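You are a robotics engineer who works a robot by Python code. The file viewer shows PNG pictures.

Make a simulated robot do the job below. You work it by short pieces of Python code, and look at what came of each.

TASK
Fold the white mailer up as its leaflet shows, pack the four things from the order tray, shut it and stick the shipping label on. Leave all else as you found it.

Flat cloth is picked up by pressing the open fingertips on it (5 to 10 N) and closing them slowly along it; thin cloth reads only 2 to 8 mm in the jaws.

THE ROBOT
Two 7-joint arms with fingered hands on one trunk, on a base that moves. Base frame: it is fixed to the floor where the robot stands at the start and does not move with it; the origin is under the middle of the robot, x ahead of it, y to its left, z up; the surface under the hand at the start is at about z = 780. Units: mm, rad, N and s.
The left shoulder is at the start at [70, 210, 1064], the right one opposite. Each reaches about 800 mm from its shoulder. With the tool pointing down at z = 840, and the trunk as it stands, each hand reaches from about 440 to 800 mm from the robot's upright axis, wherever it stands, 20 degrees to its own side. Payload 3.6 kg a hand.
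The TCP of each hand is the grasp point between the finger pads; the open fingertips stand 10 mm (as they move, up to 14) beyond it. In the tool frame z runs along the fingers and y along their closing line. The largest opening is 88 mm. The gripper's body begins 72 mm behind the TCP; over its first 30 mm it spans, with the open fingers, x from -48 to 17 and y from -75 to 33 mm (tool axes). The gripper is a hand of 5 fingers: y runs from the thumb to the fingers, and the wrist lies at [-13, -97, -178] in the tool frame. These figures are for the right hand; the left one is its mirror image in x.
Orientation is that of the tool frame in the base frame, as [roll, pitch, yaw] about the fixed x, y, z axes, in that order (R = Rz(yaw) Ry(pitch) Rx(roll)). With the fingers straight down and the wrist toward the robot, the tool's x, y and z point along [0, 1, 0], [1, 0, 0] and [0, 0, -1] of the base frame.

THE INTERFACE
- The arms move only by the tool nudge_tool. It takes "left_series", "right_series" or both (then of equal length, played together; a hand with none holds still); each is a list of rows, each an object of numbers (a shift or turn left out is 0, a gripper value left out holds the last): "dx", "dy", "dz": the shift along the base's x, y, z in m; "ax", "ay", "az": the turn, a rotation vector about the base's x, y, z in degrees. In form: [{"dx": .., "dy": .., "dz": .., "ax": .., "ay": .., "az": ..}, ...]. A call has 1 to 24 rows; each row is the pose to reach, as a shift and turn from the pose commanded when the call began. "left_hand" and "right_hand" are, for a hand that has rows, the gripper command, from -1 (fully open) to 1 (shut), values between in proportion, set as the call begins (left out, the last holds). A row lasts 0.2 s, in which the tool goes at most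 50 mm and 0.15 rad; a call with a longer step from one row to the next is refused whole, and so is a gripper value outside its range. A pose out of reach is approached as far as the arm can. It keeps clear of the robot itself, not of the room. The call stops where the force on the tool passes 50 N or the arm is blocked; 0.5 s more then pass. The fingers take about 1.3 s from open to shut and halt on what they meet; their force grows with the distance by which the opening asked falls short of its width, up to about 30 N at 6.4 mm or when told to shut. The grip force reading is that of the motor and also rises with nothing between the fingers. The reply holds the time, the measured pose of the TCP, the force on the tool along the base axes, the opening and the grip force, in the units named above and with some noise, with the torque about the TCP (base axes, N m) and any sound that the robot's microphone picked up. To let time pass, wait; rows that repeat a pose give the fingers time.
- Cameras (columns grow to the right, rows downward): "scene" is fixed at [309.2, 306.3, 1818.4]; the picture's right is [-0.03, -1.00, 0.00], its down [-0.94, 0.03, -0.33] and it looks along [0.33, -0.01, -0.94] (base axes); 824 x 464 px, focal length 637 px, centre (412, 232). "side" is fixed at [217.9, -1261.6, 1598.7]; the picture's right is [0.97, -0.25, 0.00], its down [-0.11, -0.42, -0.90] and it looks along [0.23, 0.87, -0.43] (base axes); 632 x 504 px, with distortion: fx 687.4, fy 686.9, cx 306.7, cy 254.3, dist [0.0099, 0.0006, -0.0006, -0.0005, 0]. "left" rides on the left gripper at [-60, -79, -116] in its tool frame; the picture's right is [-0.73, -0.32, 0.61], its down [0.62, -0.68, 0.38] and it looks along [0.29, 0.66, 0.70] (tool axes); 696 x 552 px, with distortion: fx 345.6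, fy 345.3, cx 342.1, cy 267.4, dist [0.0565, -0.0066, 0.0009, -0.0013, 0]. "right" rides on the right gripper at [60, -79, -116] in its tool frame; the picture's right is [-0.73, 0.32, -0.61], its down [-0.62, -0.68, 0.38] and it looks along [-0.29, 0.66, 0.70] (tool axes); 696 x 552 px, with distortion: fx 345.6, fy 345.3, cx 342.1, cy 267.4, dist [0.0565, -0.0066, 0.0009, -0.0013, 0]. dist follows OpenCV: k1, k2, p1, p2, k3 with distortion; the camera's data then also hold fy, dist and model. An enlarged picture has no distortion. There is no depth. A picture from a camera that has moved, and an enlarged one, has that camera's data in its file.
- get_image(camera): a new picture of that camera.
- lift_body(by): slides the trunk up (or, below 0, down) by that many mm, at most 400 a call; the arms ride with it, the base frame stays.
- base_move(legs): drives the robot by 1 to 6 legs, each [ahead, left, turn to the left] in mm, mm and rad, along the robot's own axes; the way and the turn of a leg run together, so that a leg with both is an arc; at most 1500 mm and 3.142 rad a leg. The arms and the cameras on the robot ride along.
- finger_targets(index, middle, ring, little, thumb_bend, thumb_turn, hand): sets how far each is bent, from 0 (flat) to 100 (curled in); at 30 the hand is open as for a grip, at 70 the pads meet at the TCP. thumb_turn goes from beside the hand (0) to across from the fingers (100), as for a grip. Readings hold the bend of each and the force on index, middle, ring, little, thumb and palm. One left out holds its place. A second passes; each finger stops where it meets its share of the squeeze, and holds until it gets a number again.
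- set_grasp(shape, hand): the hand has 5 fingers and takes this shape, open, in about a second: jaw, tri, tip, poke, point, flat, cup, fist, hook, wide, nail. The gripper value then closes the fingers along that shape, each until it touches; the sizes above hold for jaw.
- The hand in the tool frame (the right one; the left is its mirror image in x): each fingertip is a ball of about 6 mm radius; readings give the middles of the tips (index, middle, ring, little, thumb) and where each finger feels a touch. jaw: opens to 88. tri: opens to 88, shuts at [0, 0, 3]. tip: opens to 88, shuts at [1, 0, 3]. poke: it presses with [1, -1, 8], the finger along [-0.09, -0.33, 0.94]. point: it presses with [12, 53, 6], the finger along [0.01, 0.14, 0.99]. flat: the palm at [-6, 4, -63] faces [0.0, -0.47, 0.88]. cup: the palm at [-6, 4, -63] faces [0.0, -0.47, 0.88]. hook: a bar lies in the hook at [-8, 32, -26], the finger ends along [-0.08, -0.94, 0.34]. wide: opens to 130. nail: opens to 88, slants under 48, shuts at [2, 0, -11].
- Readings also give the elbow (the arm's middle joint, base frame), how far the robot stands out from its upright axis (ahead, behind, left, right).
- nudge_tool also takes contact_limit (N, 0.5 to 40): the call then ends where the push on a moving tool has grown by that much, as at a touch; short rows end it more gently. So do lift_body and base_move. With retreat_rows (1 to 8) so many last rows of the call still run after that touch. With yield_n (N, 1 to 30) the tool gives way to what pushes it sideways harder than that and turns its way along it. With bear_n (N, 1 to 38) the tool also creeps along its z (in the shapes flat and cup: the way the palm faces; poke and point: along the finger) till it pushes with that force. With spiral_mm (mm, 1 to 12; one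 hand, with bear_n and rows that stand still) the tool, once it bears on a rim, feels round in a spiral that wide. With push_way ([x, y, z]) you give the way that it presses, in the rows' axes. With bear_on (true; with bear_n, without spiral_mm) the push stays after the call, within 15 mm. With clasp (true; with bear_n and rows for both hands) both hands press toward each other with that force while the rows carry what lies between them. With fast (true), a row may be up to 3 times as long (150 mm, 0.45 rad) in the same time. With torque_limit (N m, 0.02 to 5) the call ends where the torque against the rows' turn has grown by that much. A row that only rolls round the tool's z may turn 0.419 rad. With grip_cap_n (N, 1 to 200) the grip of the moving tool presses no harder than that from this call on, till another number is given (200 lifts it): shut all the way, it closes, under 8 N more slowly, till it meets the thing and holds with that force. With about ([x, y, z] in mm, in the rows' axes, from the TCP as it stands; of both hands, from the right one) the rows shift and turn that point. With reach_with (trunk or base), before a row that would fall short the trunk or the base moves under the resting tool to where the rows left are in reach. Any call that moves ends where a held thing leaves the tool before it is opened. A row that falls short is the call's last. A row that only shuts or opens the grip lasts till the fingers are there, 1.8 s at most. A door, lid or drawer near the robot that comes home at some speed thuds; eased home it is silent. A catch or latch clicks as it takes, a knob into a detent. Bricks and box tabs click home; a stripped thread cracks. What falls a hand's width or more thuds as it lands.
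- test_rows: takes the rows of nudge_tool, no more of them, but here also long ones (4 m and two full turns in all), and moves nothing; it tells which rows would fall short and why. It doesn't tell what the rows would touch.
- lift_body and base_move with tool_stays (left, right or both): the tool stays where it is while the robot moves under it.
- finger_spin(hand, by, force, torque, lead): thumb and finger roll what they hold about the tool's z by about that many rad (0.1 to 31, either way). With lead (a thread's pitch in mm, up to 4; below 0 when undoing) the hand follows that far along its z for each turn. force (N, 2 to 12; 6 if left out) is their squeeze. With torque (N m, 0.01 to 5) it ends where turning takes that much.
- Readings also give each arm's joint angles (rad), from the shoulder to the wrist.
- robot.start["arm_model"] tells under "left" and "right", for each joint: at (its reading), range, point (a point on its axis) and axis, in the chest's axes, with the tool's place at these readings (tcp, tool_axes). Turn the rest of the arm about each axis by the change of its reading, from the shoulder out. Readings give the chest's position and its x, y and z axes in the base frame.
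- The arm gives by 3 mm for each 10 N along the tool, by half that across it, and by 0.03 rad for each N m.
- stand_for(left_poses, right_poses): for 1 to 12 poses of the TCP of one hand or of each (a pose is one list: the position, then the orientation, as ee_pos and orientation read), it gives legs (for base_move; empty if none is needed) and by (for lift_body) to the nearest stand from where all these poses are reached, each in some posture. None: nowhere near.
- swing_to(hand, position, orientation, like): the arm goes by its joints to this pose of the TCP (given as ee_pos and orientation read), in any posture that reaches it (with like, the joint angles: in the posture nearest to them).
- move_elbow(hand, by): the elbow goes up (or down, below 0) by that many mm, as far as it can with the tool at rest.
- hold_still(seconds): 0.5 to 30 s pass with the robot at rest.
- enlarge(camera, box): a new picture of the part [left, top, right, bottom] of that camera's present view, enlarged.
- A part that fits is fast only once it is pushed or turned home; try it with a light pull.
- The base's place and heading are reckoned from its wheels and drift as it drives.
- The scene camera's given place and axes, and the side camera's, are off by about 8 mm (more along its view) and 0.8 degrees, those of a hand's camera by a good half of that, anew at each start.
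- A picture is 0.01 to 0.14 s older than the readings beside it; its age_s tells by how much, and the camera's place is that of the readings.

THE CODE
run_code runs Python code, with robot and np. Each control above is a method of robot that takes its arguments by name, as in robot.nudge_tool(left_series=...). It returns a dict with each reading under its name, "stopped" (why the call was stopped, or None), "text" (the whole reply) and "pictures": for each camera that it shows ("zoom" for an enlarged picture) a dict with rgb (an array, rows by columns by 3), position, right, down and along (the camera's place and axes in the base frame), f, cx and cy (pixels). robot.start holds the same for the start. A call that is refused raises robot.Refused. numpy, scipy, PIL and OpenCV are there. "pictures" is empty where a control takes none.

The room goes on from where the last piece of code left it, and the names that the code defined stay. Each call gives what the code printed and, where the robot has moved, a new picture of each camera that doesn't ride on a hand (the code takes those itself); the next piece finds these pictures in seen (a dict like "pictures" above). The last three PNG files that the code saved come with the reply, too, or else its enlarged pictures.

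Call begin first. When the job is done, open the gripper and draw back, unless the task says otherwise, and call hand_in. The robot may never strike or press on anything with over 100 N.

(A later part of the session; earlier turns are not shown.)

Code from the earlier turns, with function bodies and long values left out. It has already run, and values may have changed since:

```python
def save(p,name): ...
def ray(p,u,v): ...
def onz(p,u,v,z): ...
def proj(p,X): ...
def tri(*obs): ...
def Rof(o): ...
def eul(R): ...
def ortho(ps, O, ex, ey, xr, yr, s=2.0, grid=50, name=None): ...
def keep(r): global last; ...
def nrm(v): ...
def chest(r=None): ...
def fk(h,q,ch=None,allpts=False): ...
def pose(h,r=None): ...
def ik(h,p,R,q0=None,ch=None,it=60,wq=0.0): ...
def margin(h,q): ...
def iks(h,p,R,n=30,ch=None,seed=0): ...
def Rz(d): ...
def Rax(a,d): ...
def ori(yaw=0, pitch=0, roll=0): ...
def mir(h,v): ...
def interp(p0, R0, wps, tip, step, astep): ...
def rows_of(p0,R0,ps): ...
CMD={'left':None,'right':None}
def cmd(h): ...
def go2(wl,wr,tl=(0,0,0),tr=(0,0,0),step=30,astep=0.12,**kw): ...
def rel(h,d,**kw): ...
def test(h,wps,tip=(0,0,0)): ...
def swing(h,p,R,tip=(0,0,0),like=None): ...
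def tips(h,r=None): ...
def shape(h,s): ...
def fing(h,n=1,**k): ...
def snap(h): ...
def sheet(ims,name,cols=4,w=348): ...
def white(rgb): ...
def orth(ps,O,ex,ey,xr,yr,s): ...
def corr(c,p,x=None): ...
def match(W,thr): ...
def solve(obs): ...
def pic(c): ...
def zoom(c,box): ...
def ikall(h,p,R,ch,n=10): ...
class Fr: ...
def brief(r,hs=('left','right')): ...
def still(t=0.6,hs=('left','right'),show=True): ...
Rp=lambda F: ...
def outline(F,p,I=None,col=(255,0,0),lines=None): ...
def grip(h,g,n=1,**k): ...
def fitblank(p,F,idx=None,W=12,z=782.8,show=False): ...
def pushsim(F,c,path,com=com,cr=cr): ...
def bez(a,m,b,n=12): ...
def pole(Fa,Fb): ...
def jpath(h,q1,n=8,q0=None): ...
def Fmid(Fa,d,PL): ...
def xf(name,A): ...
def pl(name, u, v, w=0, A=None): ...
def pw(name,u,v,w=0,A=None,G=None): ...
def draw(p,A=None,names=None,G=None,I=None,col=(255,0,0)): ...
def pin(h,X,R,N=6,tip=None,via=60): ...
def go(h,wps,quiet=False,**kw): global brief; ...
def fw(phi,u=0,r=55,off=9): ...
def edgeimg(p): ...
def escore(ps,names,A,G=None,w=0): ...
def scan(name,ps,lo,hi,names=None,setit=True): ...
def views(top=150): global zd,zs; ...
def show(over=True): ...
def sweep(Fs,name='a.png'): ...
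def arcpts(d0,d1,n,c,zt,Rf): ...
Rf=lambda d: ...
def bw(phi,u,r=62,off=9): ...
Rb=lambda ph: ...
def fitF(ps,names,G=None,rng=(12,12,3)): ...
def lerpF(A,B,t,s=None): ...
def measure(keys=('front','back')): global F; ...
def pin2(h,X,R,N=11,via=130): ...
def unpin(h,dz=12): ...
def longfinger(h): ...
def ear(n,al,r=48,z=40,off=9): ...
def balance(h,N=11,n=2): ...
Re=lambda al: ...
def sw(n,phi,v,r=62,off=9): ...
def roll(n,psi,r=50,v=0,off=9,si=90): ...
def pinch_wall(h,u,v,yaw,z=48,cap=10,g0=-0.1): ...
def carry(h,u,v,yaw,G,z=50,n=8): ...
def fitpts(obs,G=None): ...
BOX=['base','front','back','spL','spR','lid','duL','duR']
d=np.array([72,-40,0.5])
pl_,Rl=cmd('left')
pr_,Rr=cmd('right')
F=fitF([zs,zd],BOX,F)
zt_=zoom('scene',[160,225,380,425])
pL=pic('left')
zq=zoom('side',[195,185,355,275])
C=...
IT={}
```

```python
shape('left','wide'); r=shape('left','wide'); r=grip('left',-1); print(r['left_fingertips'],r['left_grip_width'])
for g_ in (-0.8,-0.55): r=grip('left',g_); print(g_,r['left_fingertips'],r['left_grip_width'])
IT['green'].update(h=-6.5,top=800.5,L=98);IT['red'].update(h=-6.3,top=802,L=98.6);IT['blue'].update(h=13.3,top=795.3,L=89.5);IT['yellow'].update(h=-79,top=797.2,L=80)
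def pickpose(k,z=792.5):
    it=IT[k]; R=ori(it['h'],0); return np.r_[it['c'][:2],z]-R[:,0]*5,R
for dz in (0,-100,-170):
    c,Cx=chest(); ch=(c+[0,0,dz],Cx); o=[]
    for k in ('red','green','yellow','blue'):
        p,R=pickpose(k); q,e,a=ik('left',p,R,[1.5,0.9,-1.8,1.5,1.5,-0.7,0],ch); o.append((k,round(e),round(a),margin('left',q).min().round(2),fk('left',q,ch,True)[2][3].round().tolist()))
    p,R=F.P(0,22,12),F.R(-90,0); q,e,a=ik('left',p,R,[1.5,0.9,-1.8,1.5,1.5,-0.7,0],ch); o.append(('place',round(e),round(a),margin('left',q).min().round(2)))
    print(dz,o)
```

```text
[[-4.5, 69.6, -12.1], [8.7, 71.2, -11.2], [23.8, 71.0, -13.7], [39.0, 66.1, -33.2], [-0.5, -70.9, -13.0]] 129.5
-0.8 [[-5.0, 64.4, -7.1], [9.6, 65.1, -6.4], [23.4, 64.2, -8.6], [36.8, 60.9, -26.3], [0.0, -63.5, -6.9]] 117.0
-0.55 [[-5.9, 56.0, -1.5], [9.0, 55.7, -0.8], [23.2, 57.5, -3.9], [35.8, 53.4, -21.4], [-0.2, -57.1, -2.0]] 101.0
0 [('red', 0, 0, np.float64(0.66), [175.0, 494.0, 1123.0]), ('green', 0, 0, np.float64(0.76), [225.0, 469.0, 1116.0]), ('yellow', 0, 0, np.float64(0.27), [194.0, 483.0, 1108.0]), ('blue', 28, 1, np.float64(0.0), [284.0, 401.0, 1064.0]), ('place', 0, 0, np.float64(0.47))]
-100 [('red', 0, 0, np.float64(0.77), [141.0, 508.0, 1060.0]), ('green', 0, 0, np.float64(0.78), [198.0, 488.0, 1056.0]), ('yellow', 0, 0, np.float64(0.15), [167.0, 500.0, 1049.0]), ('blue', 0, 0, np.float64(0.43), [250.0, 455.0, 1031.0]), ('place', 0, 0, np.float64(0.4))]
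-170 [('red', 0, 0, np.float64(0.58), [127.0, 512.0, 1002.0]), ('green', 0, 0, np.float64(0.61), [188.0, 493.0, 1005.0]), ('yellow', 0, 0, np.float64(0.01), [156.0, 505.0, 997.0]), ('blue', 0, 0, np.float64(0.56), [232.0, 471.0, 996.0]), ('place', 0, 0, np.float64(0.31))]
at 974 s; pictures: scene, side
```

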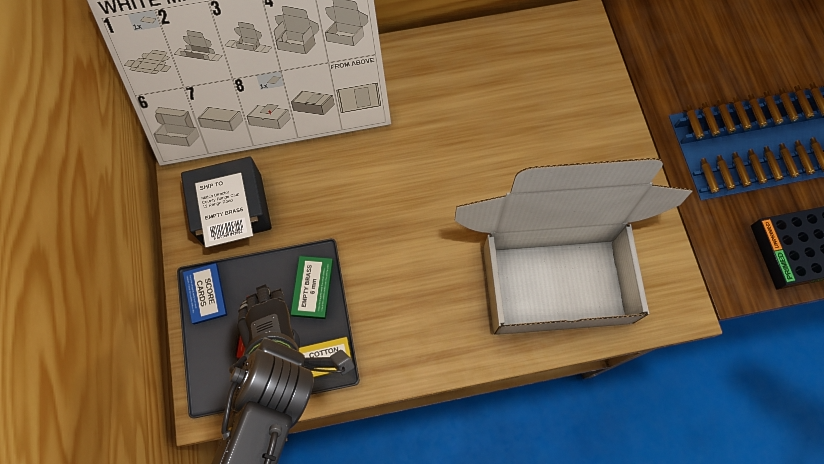

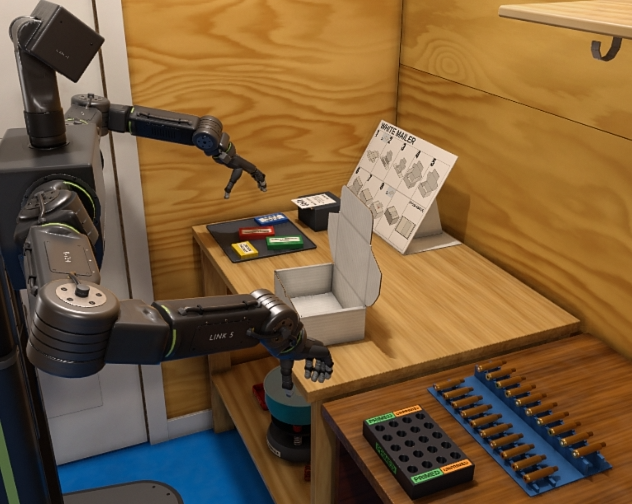

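```python
def pick(k,g0,z=792.5,cap=14):
    p,R=pickpose(k,z); grip('left',g0,grip_cap_n=200)
    go('left',[(p+[0,0,110],R),(p+[0,0,30],R)],quiet=True,step=25)
    r=go('left',[(p,R)],step=4,contact_limit=4)
    r=grip('left',1,n=2,grip_cap_n=cap); brief(r,('left',)); print(r.get('left_touch'),r['left_fingertips'])
    rel('left',[0,0,15],step=4,quiet=True); r=still(1.0,('left',)); return r
pick('red',-0.82); save(pic('left'),'a.png'); save(zoom('side',[195,185,355,275]),'b.png')
```

```text
L p=[506.6 549.4 794.7] F=[ 0.1 -0.4 -0.1] ff=[0.0, 0.0, 0.1, 0.1, 0.1, 0.1] w=120.1 q=[0.95, 1.29, -1.45, 1.13, 2.03, -0.47, -0.6]
L p=[506.3 549.5 795.2] F=[ 0.  -0.1  0.7] ff=[6.6, 5.2, 3.7, 0.1, 16.4, 0.0] w=96.4 q=[0.95, 1.29, -1.45, 1.13, 2.03, -0.48, -0.6]
[[-5.3, 50.7, -3.7], [9.4, 49.2, 2.5], [22.6, 49.3, -2.8], None, [-1.4, -50.2, -4.7]] [[-4.5, 53.8, -1.1], [8.7, 53.4, 2.5], [22.5, 53.3, -1.0], [35.8, 48.5, -16.0], [-0.9, -54.6, -1.4]]
L p=[507.9 550.2 810.3] F=[ 0.1  0.  -0.9] ff=[6.6, 5.5, 4.4, 0.0, 16.2, 0.1] w=95.8 q=[0.98, 1.32, -1.45, 1.16, 1.98, -0.5, -0.55]
at 983 s; pictures: scene, side, a.png, b.png
```

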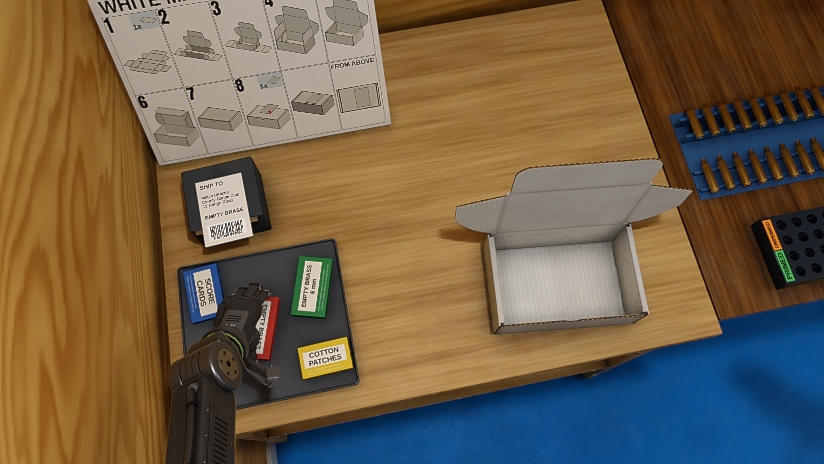

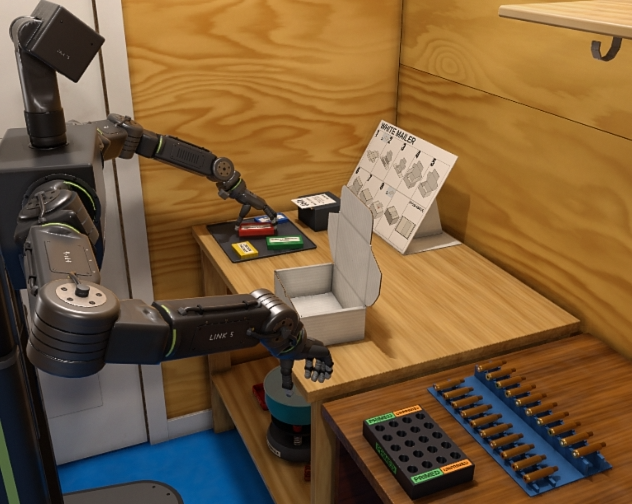

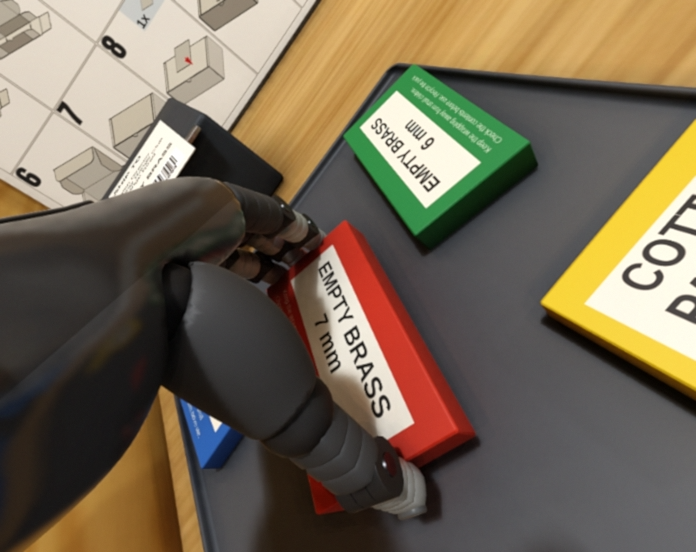

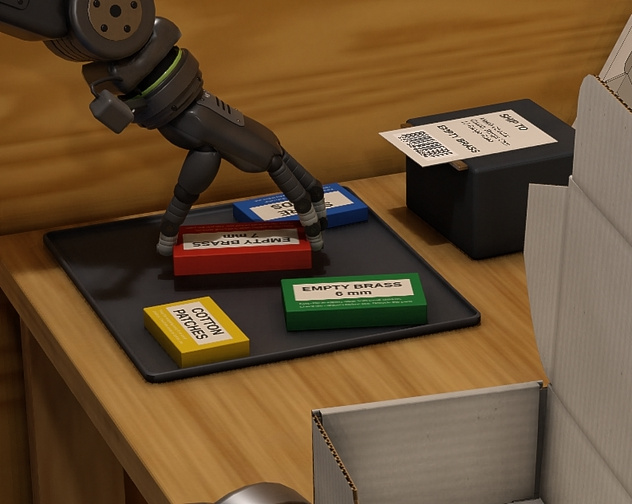

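```python
rel('left',[0,0,115],step=15,quiet=True)
Rp=F.R(-90,0)
go('left',[(np.array([500,330,925.]),ori(-50,0)),(F.P(-60,-15,135),Rp),(F.P(0,5,130),Rp),(F.P(0,12,100),Rp),(F.P(0,19,60),Rp)],step=18,astep=0.08)
views(); save(zs,'a.png'); save(zd,'b.png')
```

```text
L p=[582.4  64.8 844.7] F=[ 0.4  0.  -0.7] ff=[6.7, 5.6, 3.2, 0.0, 15.1, 0.0] w=95.0 q=[1.23, 0.45, -1.46, 1.1, 1.88, -1.01, -1.07]
at 993 s; pictures: scene, side, a.png, b.png
```

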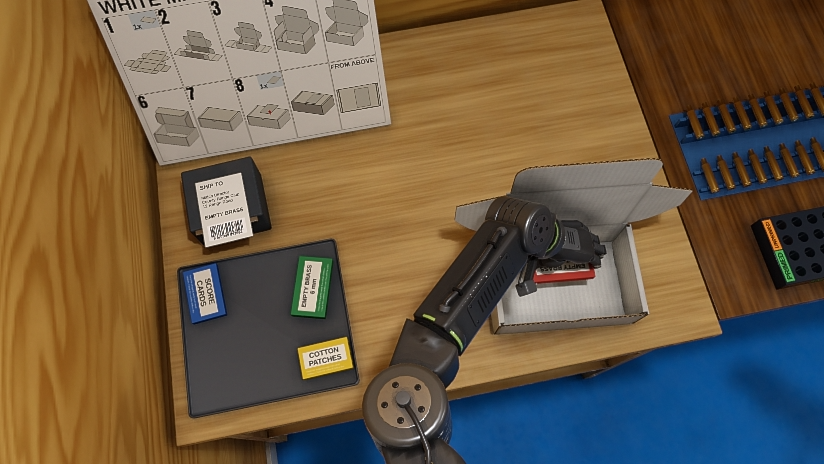

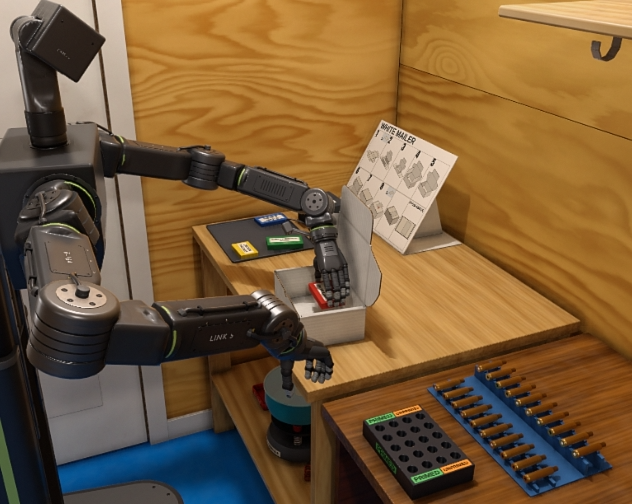

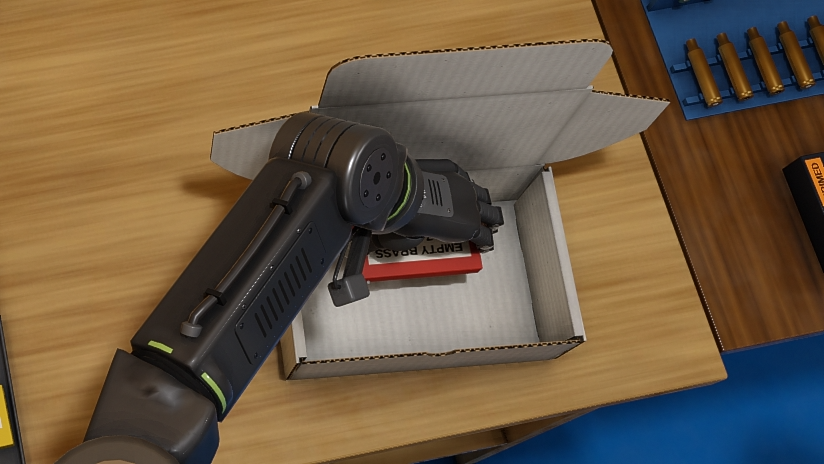

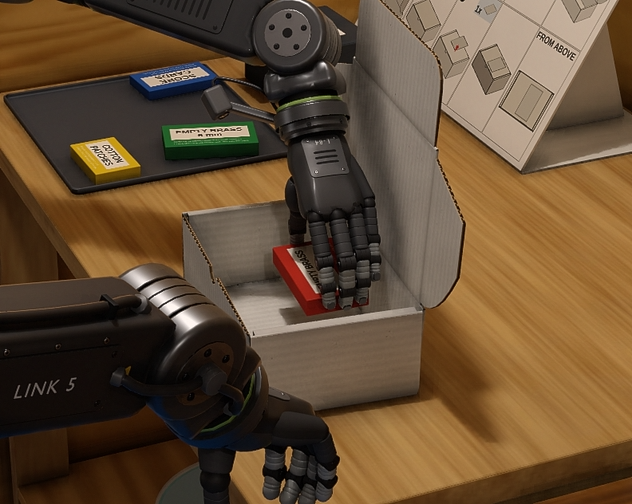

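```python
def place(u,v,ztouch,gopen):
    Rp=F.R(-90,0)
    go('left',[(F.P(u,v,ztouch+12),Rp)],step=8,quiet=True)
    r=go('left',[(F.P(u,v,ztouch-6),Rp)],step=2,contact_limit=2.0); print(F.L(pose('left')[0]))
    grip('left',gopen,n=2); CMD['left']=None
    rel('left',[0,0,25],step=5,quiet=True); go('left',[(F.P(u,min(v,12),125),Rp)],step=12,quiet=True)
def transit():
    rel('left',[0,0,110],step=15,quiet=True)
    go('left',[(np.array([500,330,925.]),ori(-55,0)),(F.P(-60,-15,135),F.R(-90,0))],step=18,astep=0.08,quiet=True)
def back():
    go('left',[(F.P(-100,-20,135),F.R(-85,0)),(np.array([500,330,925.]),ori(-45,0))],step=25,quiet=True)
place(0,22,12,-0.72); back()
views(); save(zs,'c.png')
pick('green',-0.82); save(pic('left'),'a.png')
```

```text
L p=[585.7  64.4 795.2] F=[ 0.6 -0.4  0.7] ff=[6.8, 5.4, 3.5, 0.1, 15.8, 0.1] w=95.0 q=[1.14, 0.36, -1.43, 0.93, 1.87, -0.99, -1.2]
stopped in row 9 (left hand): the force on the tool changed by as much as was asked; the commanded pose now lies on the row's line, as far along as the tool got
[-0.3 22.7 12.4]
L p=[573.8 465.7 793.9] F=[ 0.4 -0.1  0.3] ff=[0.1, 0.0, 0.0, 0.1, 0.1, 0.0] w=119.7 q=[1.06, 1.11, -1.49, 1.16, 1.61, -0.49, -0.14]
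L p=[572.3 465.2 794.4] F=[-0.2 -0.1  1. ] ff=[8.5, 5.1, 3.3, 0.1, 18.3, 0.0] w=96.2 q=[1.07, 1.11, -1.49, 1.16, 1.61, -0.5, -0.14]
[[-5.8, 49.9, -6.4], [9.0, 50.3, 1.3], [23.0, 47.8, -3.2], None, [-1.1, -49.6, -6.0]] [[-5.2, 54.3, -1.4], [9.2, 52.9, 2.0], [23.0, 53.2, -1.2], [35.9, 45.7, -15.0], [-1.3, -55.4, -1.3]]
L p=[573.3 465.1 808.5] F=[ 0.1 -0.1 -0.8] ff=[9.9, 5.7, 4.0, 0.1, 19.2, 0.0] w=91.7 q=[1.09, 1.14, -1.49, 1.2, 1.58, -0.52, -0.11]
at 1015 s; pictures: scene, side, c.png, a.png
```

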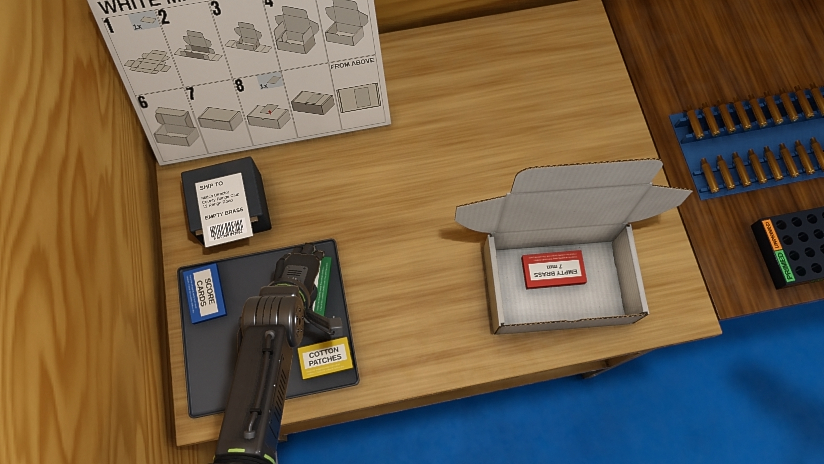

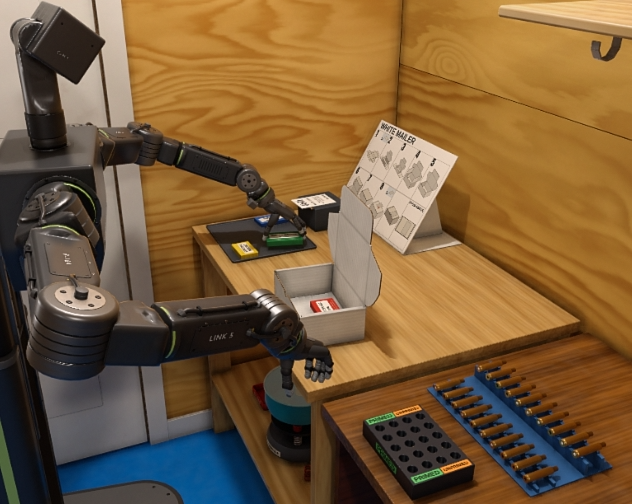

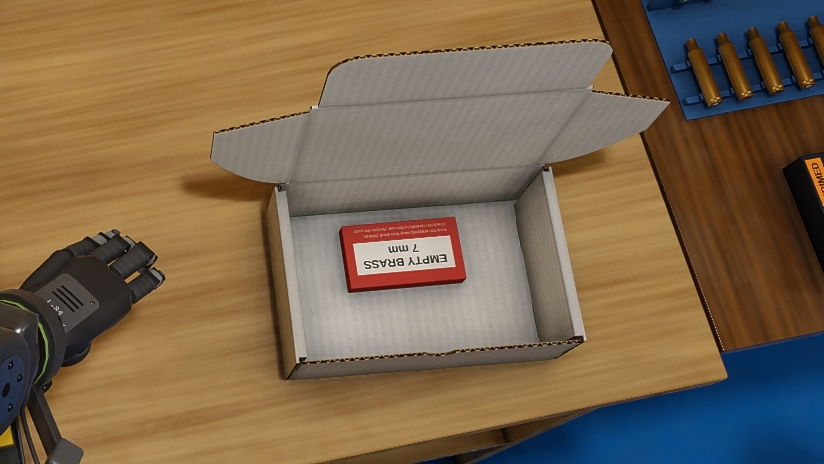

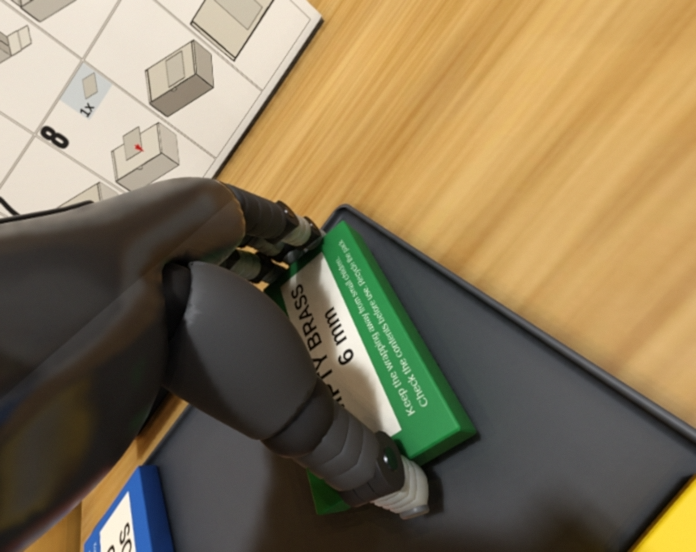

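```python
print([F.L(onz(zs,*uv,802)) for uv in ((341,227),(455,217),(466,277),(349,288))])
transit(); go('left',[(F.P(0,-36,125),F.R(-90,0)),(F.P(0,-37,40),F.R(-90,0))],step=10,quiet=True)
views(); save(zs,'c.png'); save(pic('left'),'a.png')
```

```text
[array([-53.2,  53.4,  19.2]), array([46.3, 54.3, 19.2]), array([46.6,  0.5, 19.2]), array([-54. ,  -0.9,  19.2])]
at 1026 s; pictures: scene, side, c.png, a.png
```

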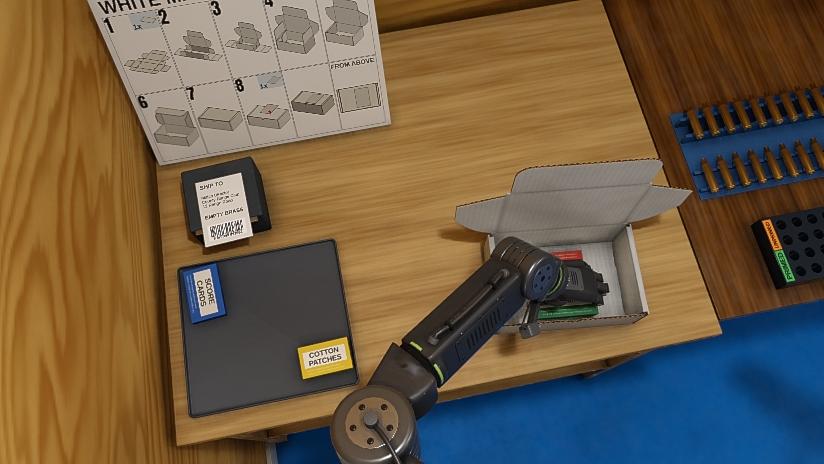

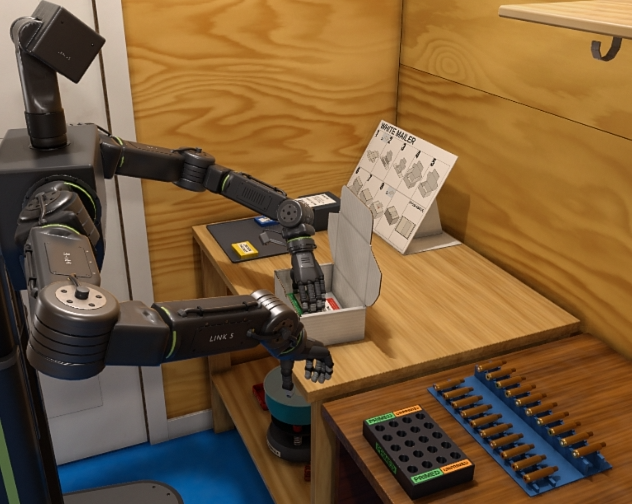

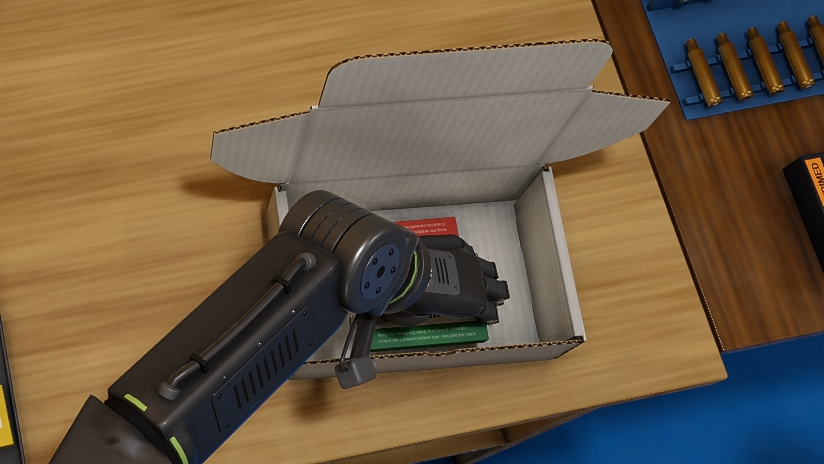

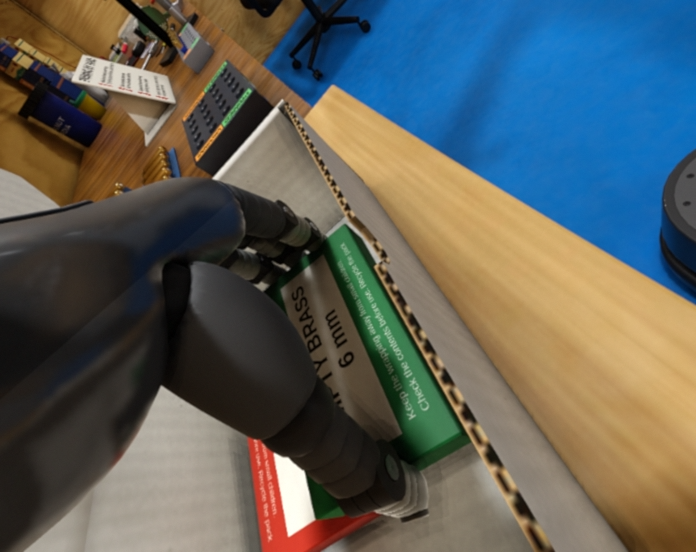

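```python
go('left',[(F.P(0,-37,15),F.R(-90,0))],step=3,contact_limit=2.5)
go('left',[(F.P(0,-31,14),F.R(-90,0))],step=2,quiet=True)
r=go('left',[(F.P(0,-31,5),F.R(-90,0))],step=2,contact_limit=2.0); print(F.L(pose('left')[0]))
grip('left',-0.72,n=2); CMD['left']=None; rel('left',[0,0,25],step=5,quiet=True); go('left',[(F.P(0,-28,125),F.R(-90,0))],step=12,quiet=True); back()
views(); save(zs,'c.png')
pick('yellow',-0.52,z=792.5,cap=10); save(pic('left'),'a.png')
```

```text
L p=[526.1  61.1 797.9] F=[ 0.6  0.6 -0.7] ff=[9.7, 4.5, 3.3, 0.0, 17.4, 0.0] w=94.2 q=[1.11, 0.55, -1.48, 1.34, 1.75, -0.89, -0.96]
L p=[530.8  62.8 794.1] F=[-0.5 -0.2 -0.1] ff=[10.1, 4.5, 4.3, 0.1, 18.5, 0.0] w=94.2 q=[1.12, 0.53, -1.49, 1.29, 1.78, -0.89, -0.99]
stopped in row 4 (left hand): the force on the tool changed by as much as was asked; the commanded pose now lies on the row's line, as far along as the tool got
[ -1.3 -32.2  11.3]
L p=[452.5 446.7 791.7] F=[-0.3 -0.8 -0.2] ff=[0.0, 0.0, 0.0, 0.1, 0.0, 0.0] w=99.2 q=[0.96, 1.19, -1.4, 1.1, 2.27, -1.18, -1.8]
L p=[452.4 444.5 793.9] F=[ 0.2 -0.5  1.3] ff=[9.7, 1.3, 0.9, 0.0, 10.2, 0.0] w=81.3 q=[0.96, 1.19, -1.39, 1.09, 2.27, -1.18, -1.8]
[[-5.1, 39.5, -3.1], [9.5, 42.7, 6.6], [22.9, 39.0, 0.2], None, [0.2, -41.9, -4.8]] [[-4.8, 46.2, 3.2], [9.6, 46.3, 2.9], [22.9, 43.1, 0.7], [36.1, 41.3, -12.6], [-0.4, -47.1, 2.1]]
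L p=[454.  445.5 807.4] F=[-0.2  0.  -0. ] ff=[8.3, 0.1, 1.3, 0.1, 10.0, 0.0] w=81.4 q=[0.98, 1.22, -1.38, 1.13, 2.25, -1.19, -1.77]
at 1049 s; pictures: scene, side, c.png, a.png
```

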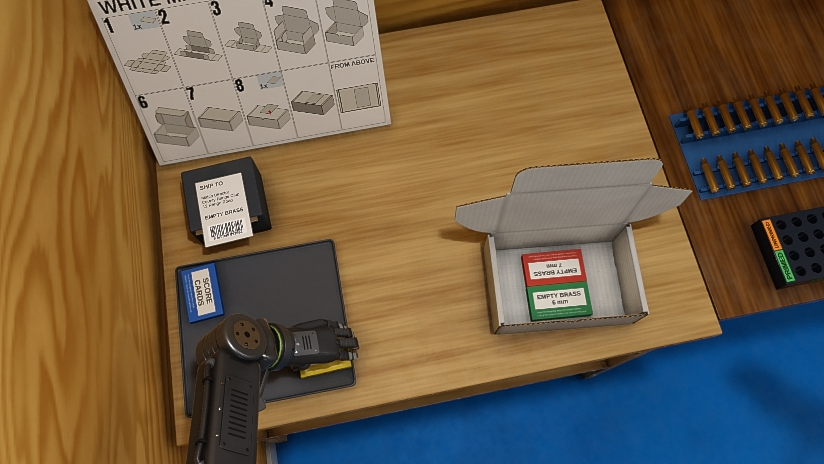

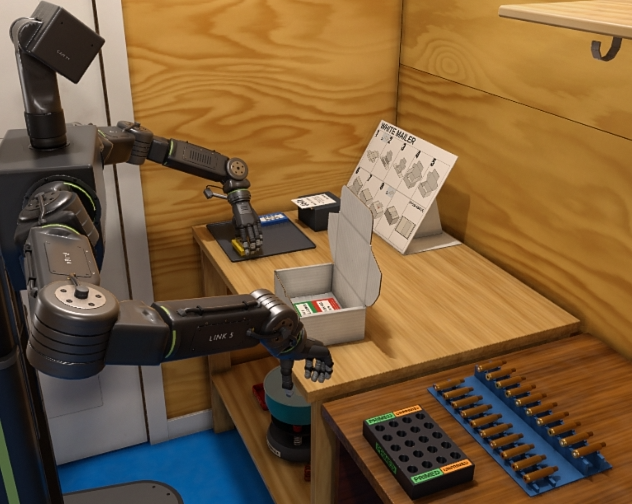

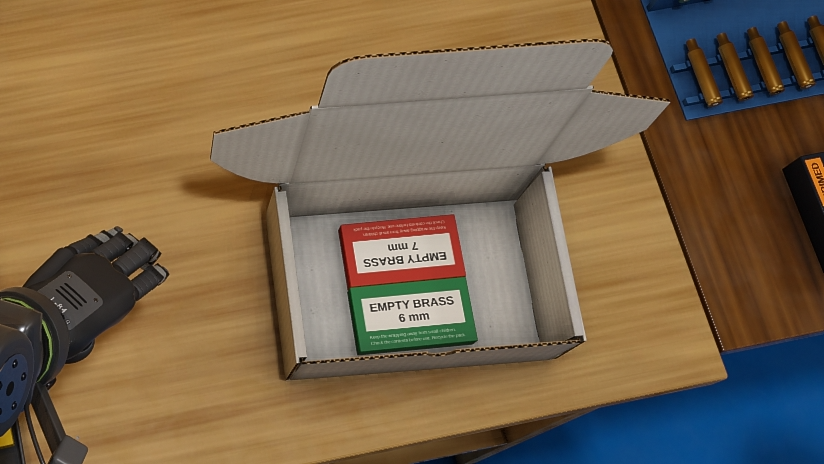

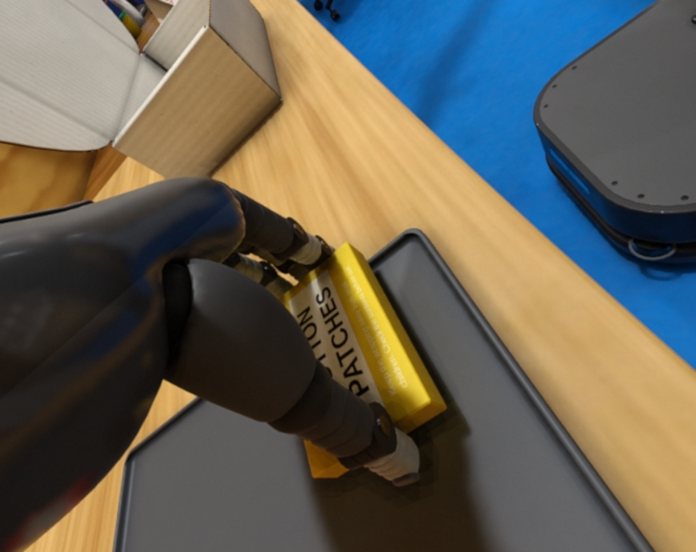

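```python
transit(); go('left',[(F.P(-2,-31,125),F.R(-90,0))],step=15,quiet=True)
place(-2,-31,30,-0.48); back()
go('left',([430,300,960],ori(-20,0)),quiet=True)
views(); save(zs,'c.png')
zt_=zoom('scene',[160,150,300,340]); 
ortho(zt_,[0,0,795.3],[0,-1,0],[1,0,0],(-730,-560),(490,680),s=4,grid=20,name='a.png')
```

```text
L p=[534.9  63.  810.6] F=[-0.2 -0.4 -0.1] ff=[6.9, 1.1, 1.2, 0.0, 9.2, 0.0] w=82.9 q=[1.14, 0.55, -1.49, 1.32, 1.79, -0.91, -0.97]
stopped in row 9 (left hand): the force on the tool changed by as much as was asked; the commanded pose now lies on the row's line, as far along as the tool got
[ -1.3 -28.1  27.8]
at 1076 s; pictures: scene, side, c.png, a.png
```

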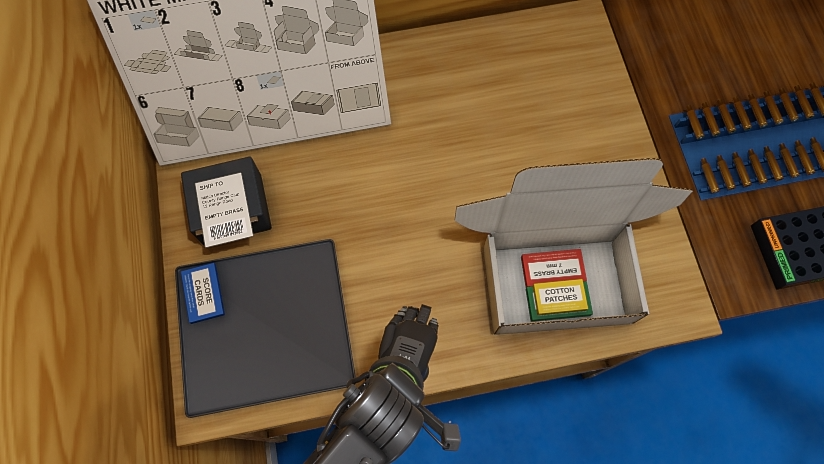

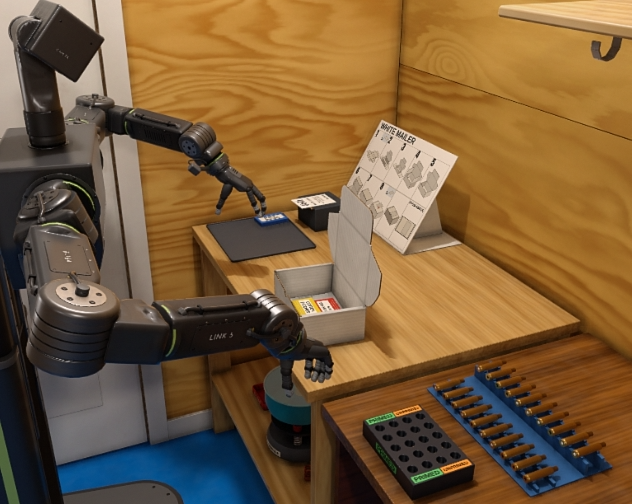

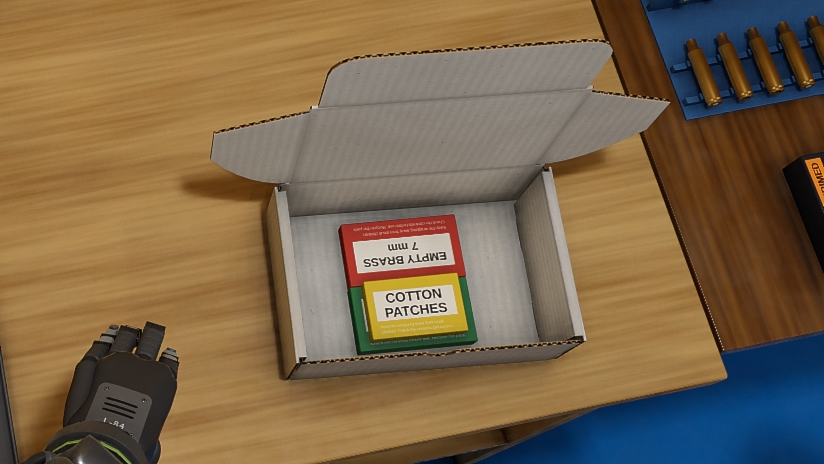

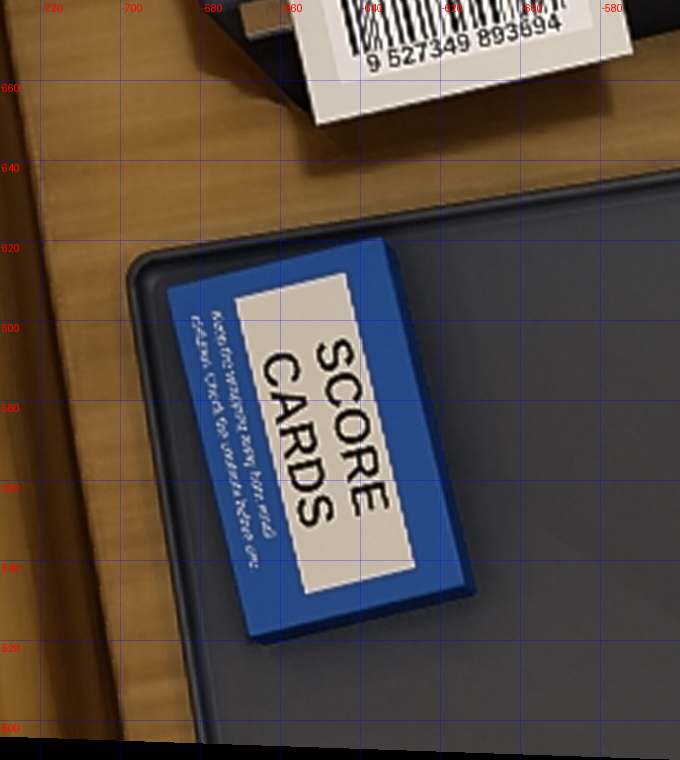

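```python
rel('right',[0,0,110],quiet=True); rel('left',[0,0,90],quiet=True)
keep(robot.lift_body(by=-110)); CMD['left']=CMD['right']=None
IT['blue']['c']=np.array([571,651.2,795.3])
p,R=pickpose('blue',794.5); grip('left',-0.66,grip_cap_n=200)
W=[(p+[-60,-90,90],R),(p+[-8,-3,45],R),(p+[0,0,20],R),(p,R)]
r=test('left',W)
if 'every row' in r['text']:
    go('left',W[:3],step=12,contact_limit=6)
    save(pic('left'),'a.png'); save(zoom('side',[200,130,360,258]),'b.png'); print(tips('left'))
```

```text
every row is in reach
left fingertips at the last pose, as now bent (base frame): [[632.0, 654.0, 799.0], [629.0, 668.0, 798.0], [625.0, 681.0, 800.0], [619.0, 693.0, 817.0], [514.0, 632.0, 799.0]]
L p=[571.9 645.3 814.8] F=[ 0.1 -0.6  0.1] ff=[0.1, 0.0, 0.0, 0.0, 0.0, 0.1] w=107.9 q=[1.31, 1.08, -1.33, 0.57, 1.72, -0.86, -0.39]
[[631.2 654.4 818. ]
 [628.4 668.5 817.5]
 [624.9 680.4 819.1]
 [618.1 693.2 836.8]
 [513.4 631.4 819.1]]
at 1100 s; pictures: scene, side, a.png, b.png
```

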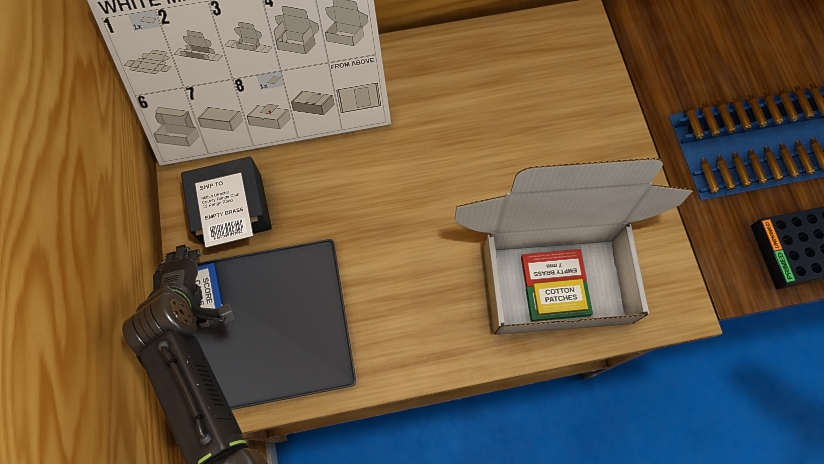

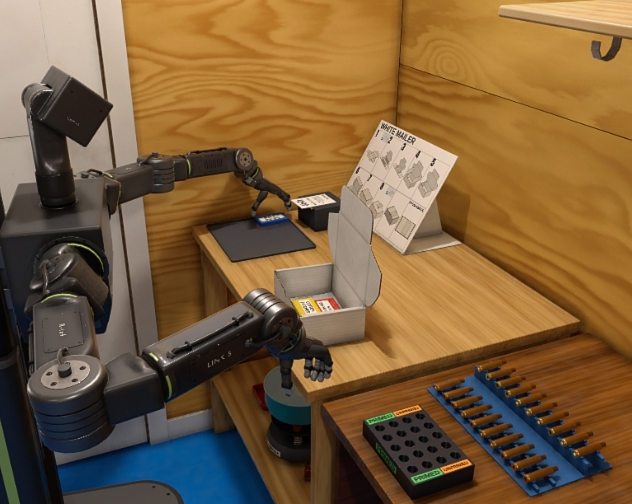

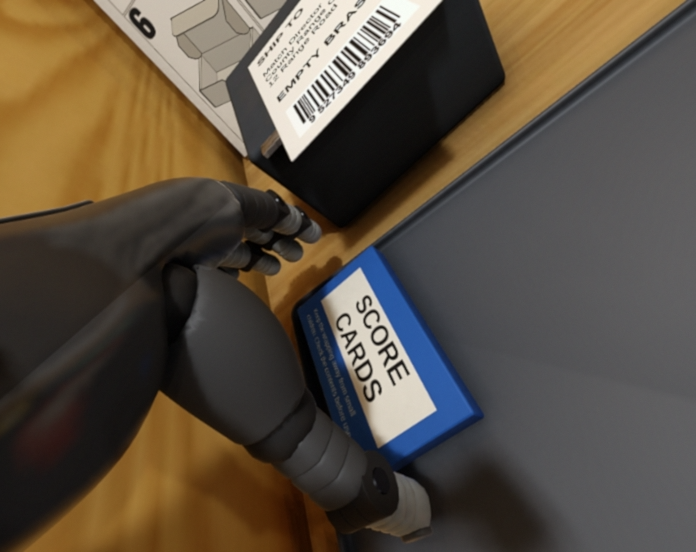

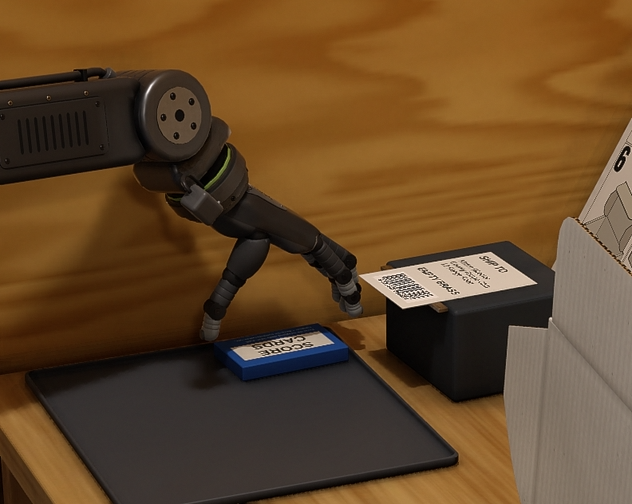

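```python
pB=pic('left')
go('left',W[3:],step=3,contact_limit=3)
r=grip('left',1,n=2,grip_cap_n=8); brief(r,('left',)); print(r.get('left_touch'),tips('left'))
rel('left',[0,0,2],step=2,quiet=True); r=rel('left',[-25,-30,1],step=3)
save(pic('left'),'a.png'); save(zoom('side',[200,170,320,266]),'b.png')
```

```text
L p=[572.7 645.2 794.2] F=[0.1 0.4 0.1] ff=[0.1, 0.0, 0.0, 0.0, 0.0, 0.0] w=107.9 q=[1.26, 1.05, -1.31, 0.52, 1.75, -0.83, -0.43]
L p=[573.  645.4 795.3] F=[0.5 0.1 1.6] ff=[4.4, 3.1, 1.8, 0.1, 7.1, 0.0] w=87.2 q=[1.26, 1.05, -1.31, 0.52, 1.75, -0.83, -0.43]
[[-5.5, 43.0, -0.3], [12.3, 52.3, 9.2], [22.8, 42.6, -0.1], None, [-0.4, -46.7, 0.4]] [[621.3 650.6 791.7]
 [620.1 665.6 792.5]
 [613.8 678.8 795.1]
 [607.5 690.3 809.9]
 [521.6 634.3 794.3]]
L p=[547.4 615.2 798.3] F=[ 1.3 -0.4 -0.6] ff=[3.7, 0.7, 1.7, 0.0, 5.9, 0.1] w=84.3 q=[1.22, 1.27, -1.37, 0.99, 1.61, -0.76, -0.09]
at 1107 s; pictures: scene, side, a.png, b.png
```

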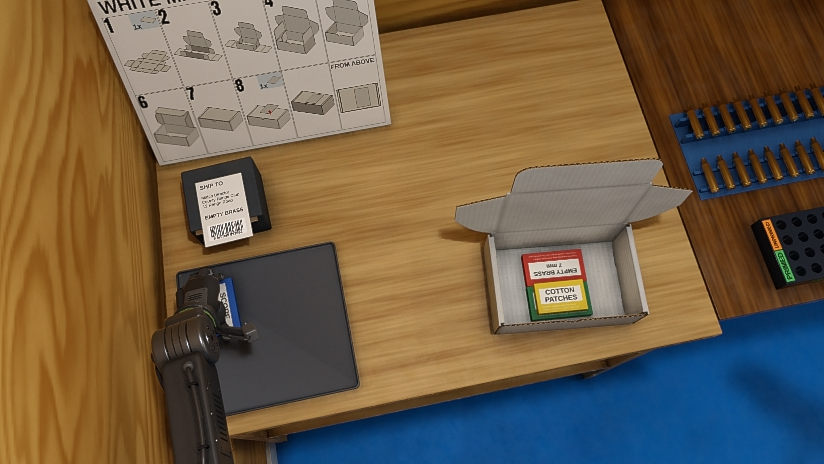

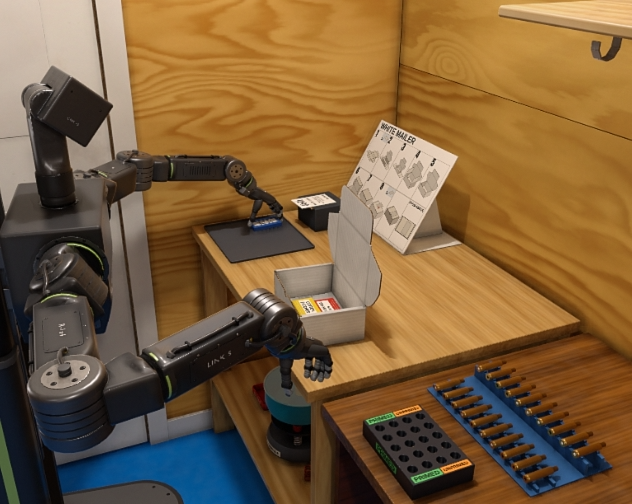

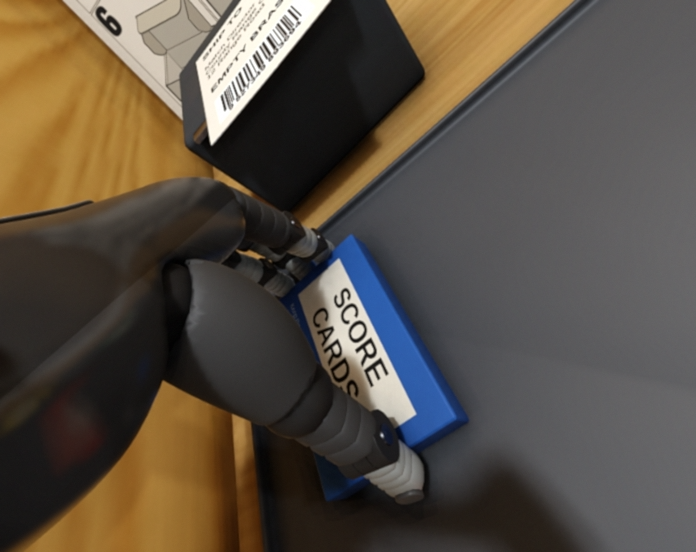

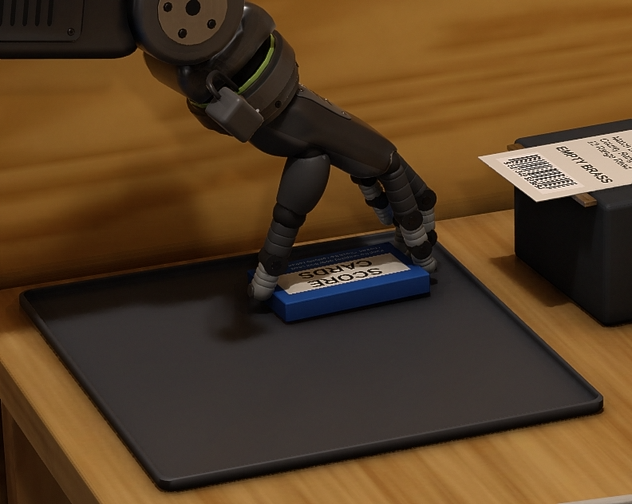

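```python
p,R=cmd('left'); go('left',[(np.r_[p[:2],794.5],R)],step=2,quiet=True); grip('left',-0.62,n=2)
go('left',[(np.r_[p[:2],792.3],R)],step=2,contact_limit=3)
r=grip('left',1,n=2,grip_cap_n=11); brief(r,('left',)); print(r.get('left_touch'))
rel('left',[0,0,15],step=4,quiet=True); r=still(1.0,('left',))
if r['left_grip_width']>75:
    rel('left',[-20,-60,40],step=10,quiet=True); rel('left',[0,-40,70],step=12,quiet=True)
    go('left',[(np.array([510,330,925.]),ori(-45,0)),(F.P(-60,-10,135),F.R(-90,0)),(F.P(-2,10,125),F.R(-90,0)),(F.P(-2,29,70),F.R(-90,0))],step=18,astep=0.08)
    views(); save(zs,'c.png')
```

```text
L p=[548.2 615.4 793.4] F=[ 0.3 -1.3 -0.2] ff=[0.0, 0.0, 0.0, 0.0, 0.0, 0.0] w=99.5 q=[1.2, 1.26, -1.37, 0.98, 1.62, -0.74, -0.1]
L p=[548.2 616.7 793.3] F=[ 0.5 -0.1  1. ] ff=[0.0, 3.3, 0.5, 0.0, 1.3, 0.0] w=89.8 q=[1.2, 1.26, -1.37, 0.98, 1.62, -0.74, -0.1]
[None, [6.8, 41.8, 9.2], [22.8, 37.5, 0.2], None, [0.0, -53.6, -2.7]]
L p=[548.1 615.7 808.6] F=[ 0.4 -0.2  0.2] ff=[0.1, 0.0, 0.0, 0.0, 0.1, 0.1] w=23.4 q=[1.23, 1.28, -1.35, 1.0, 1.6, -0.78, -0.08]
at 1114 s; pictures: scene, side
```

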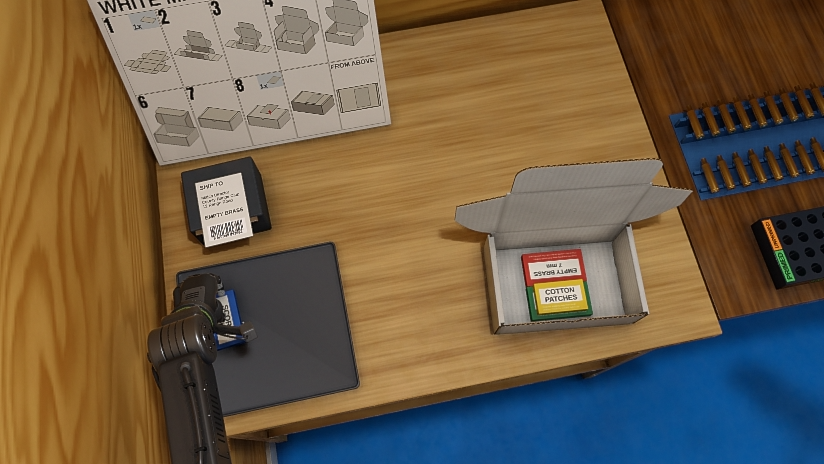

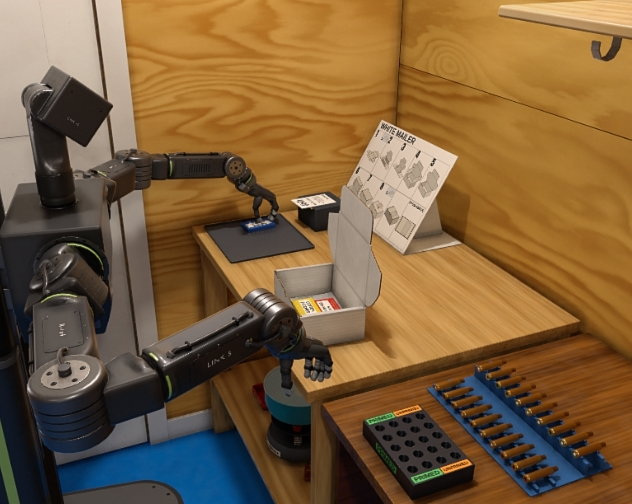

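```python
rel('left',[0,0,30],step=10,quiet=True); grip('left',-0.7,grip_cap_n=200); grip('left',-0.7)
go('left',([470,400,930],ori(0,0)),quiet=True)
zt_=zoom('scene',[160,230,300,380]); 
ortho(zt_,[0,0,795.3],[0,-1,0],[1,0,0],(-700,-540),(450,620),s=4,grid=20,name='a.png'); save(zoom('side',[200,170,320,266]),'b.png')
```

```text
at 1120 s; pictures: scene, side, a.png, b.png
```

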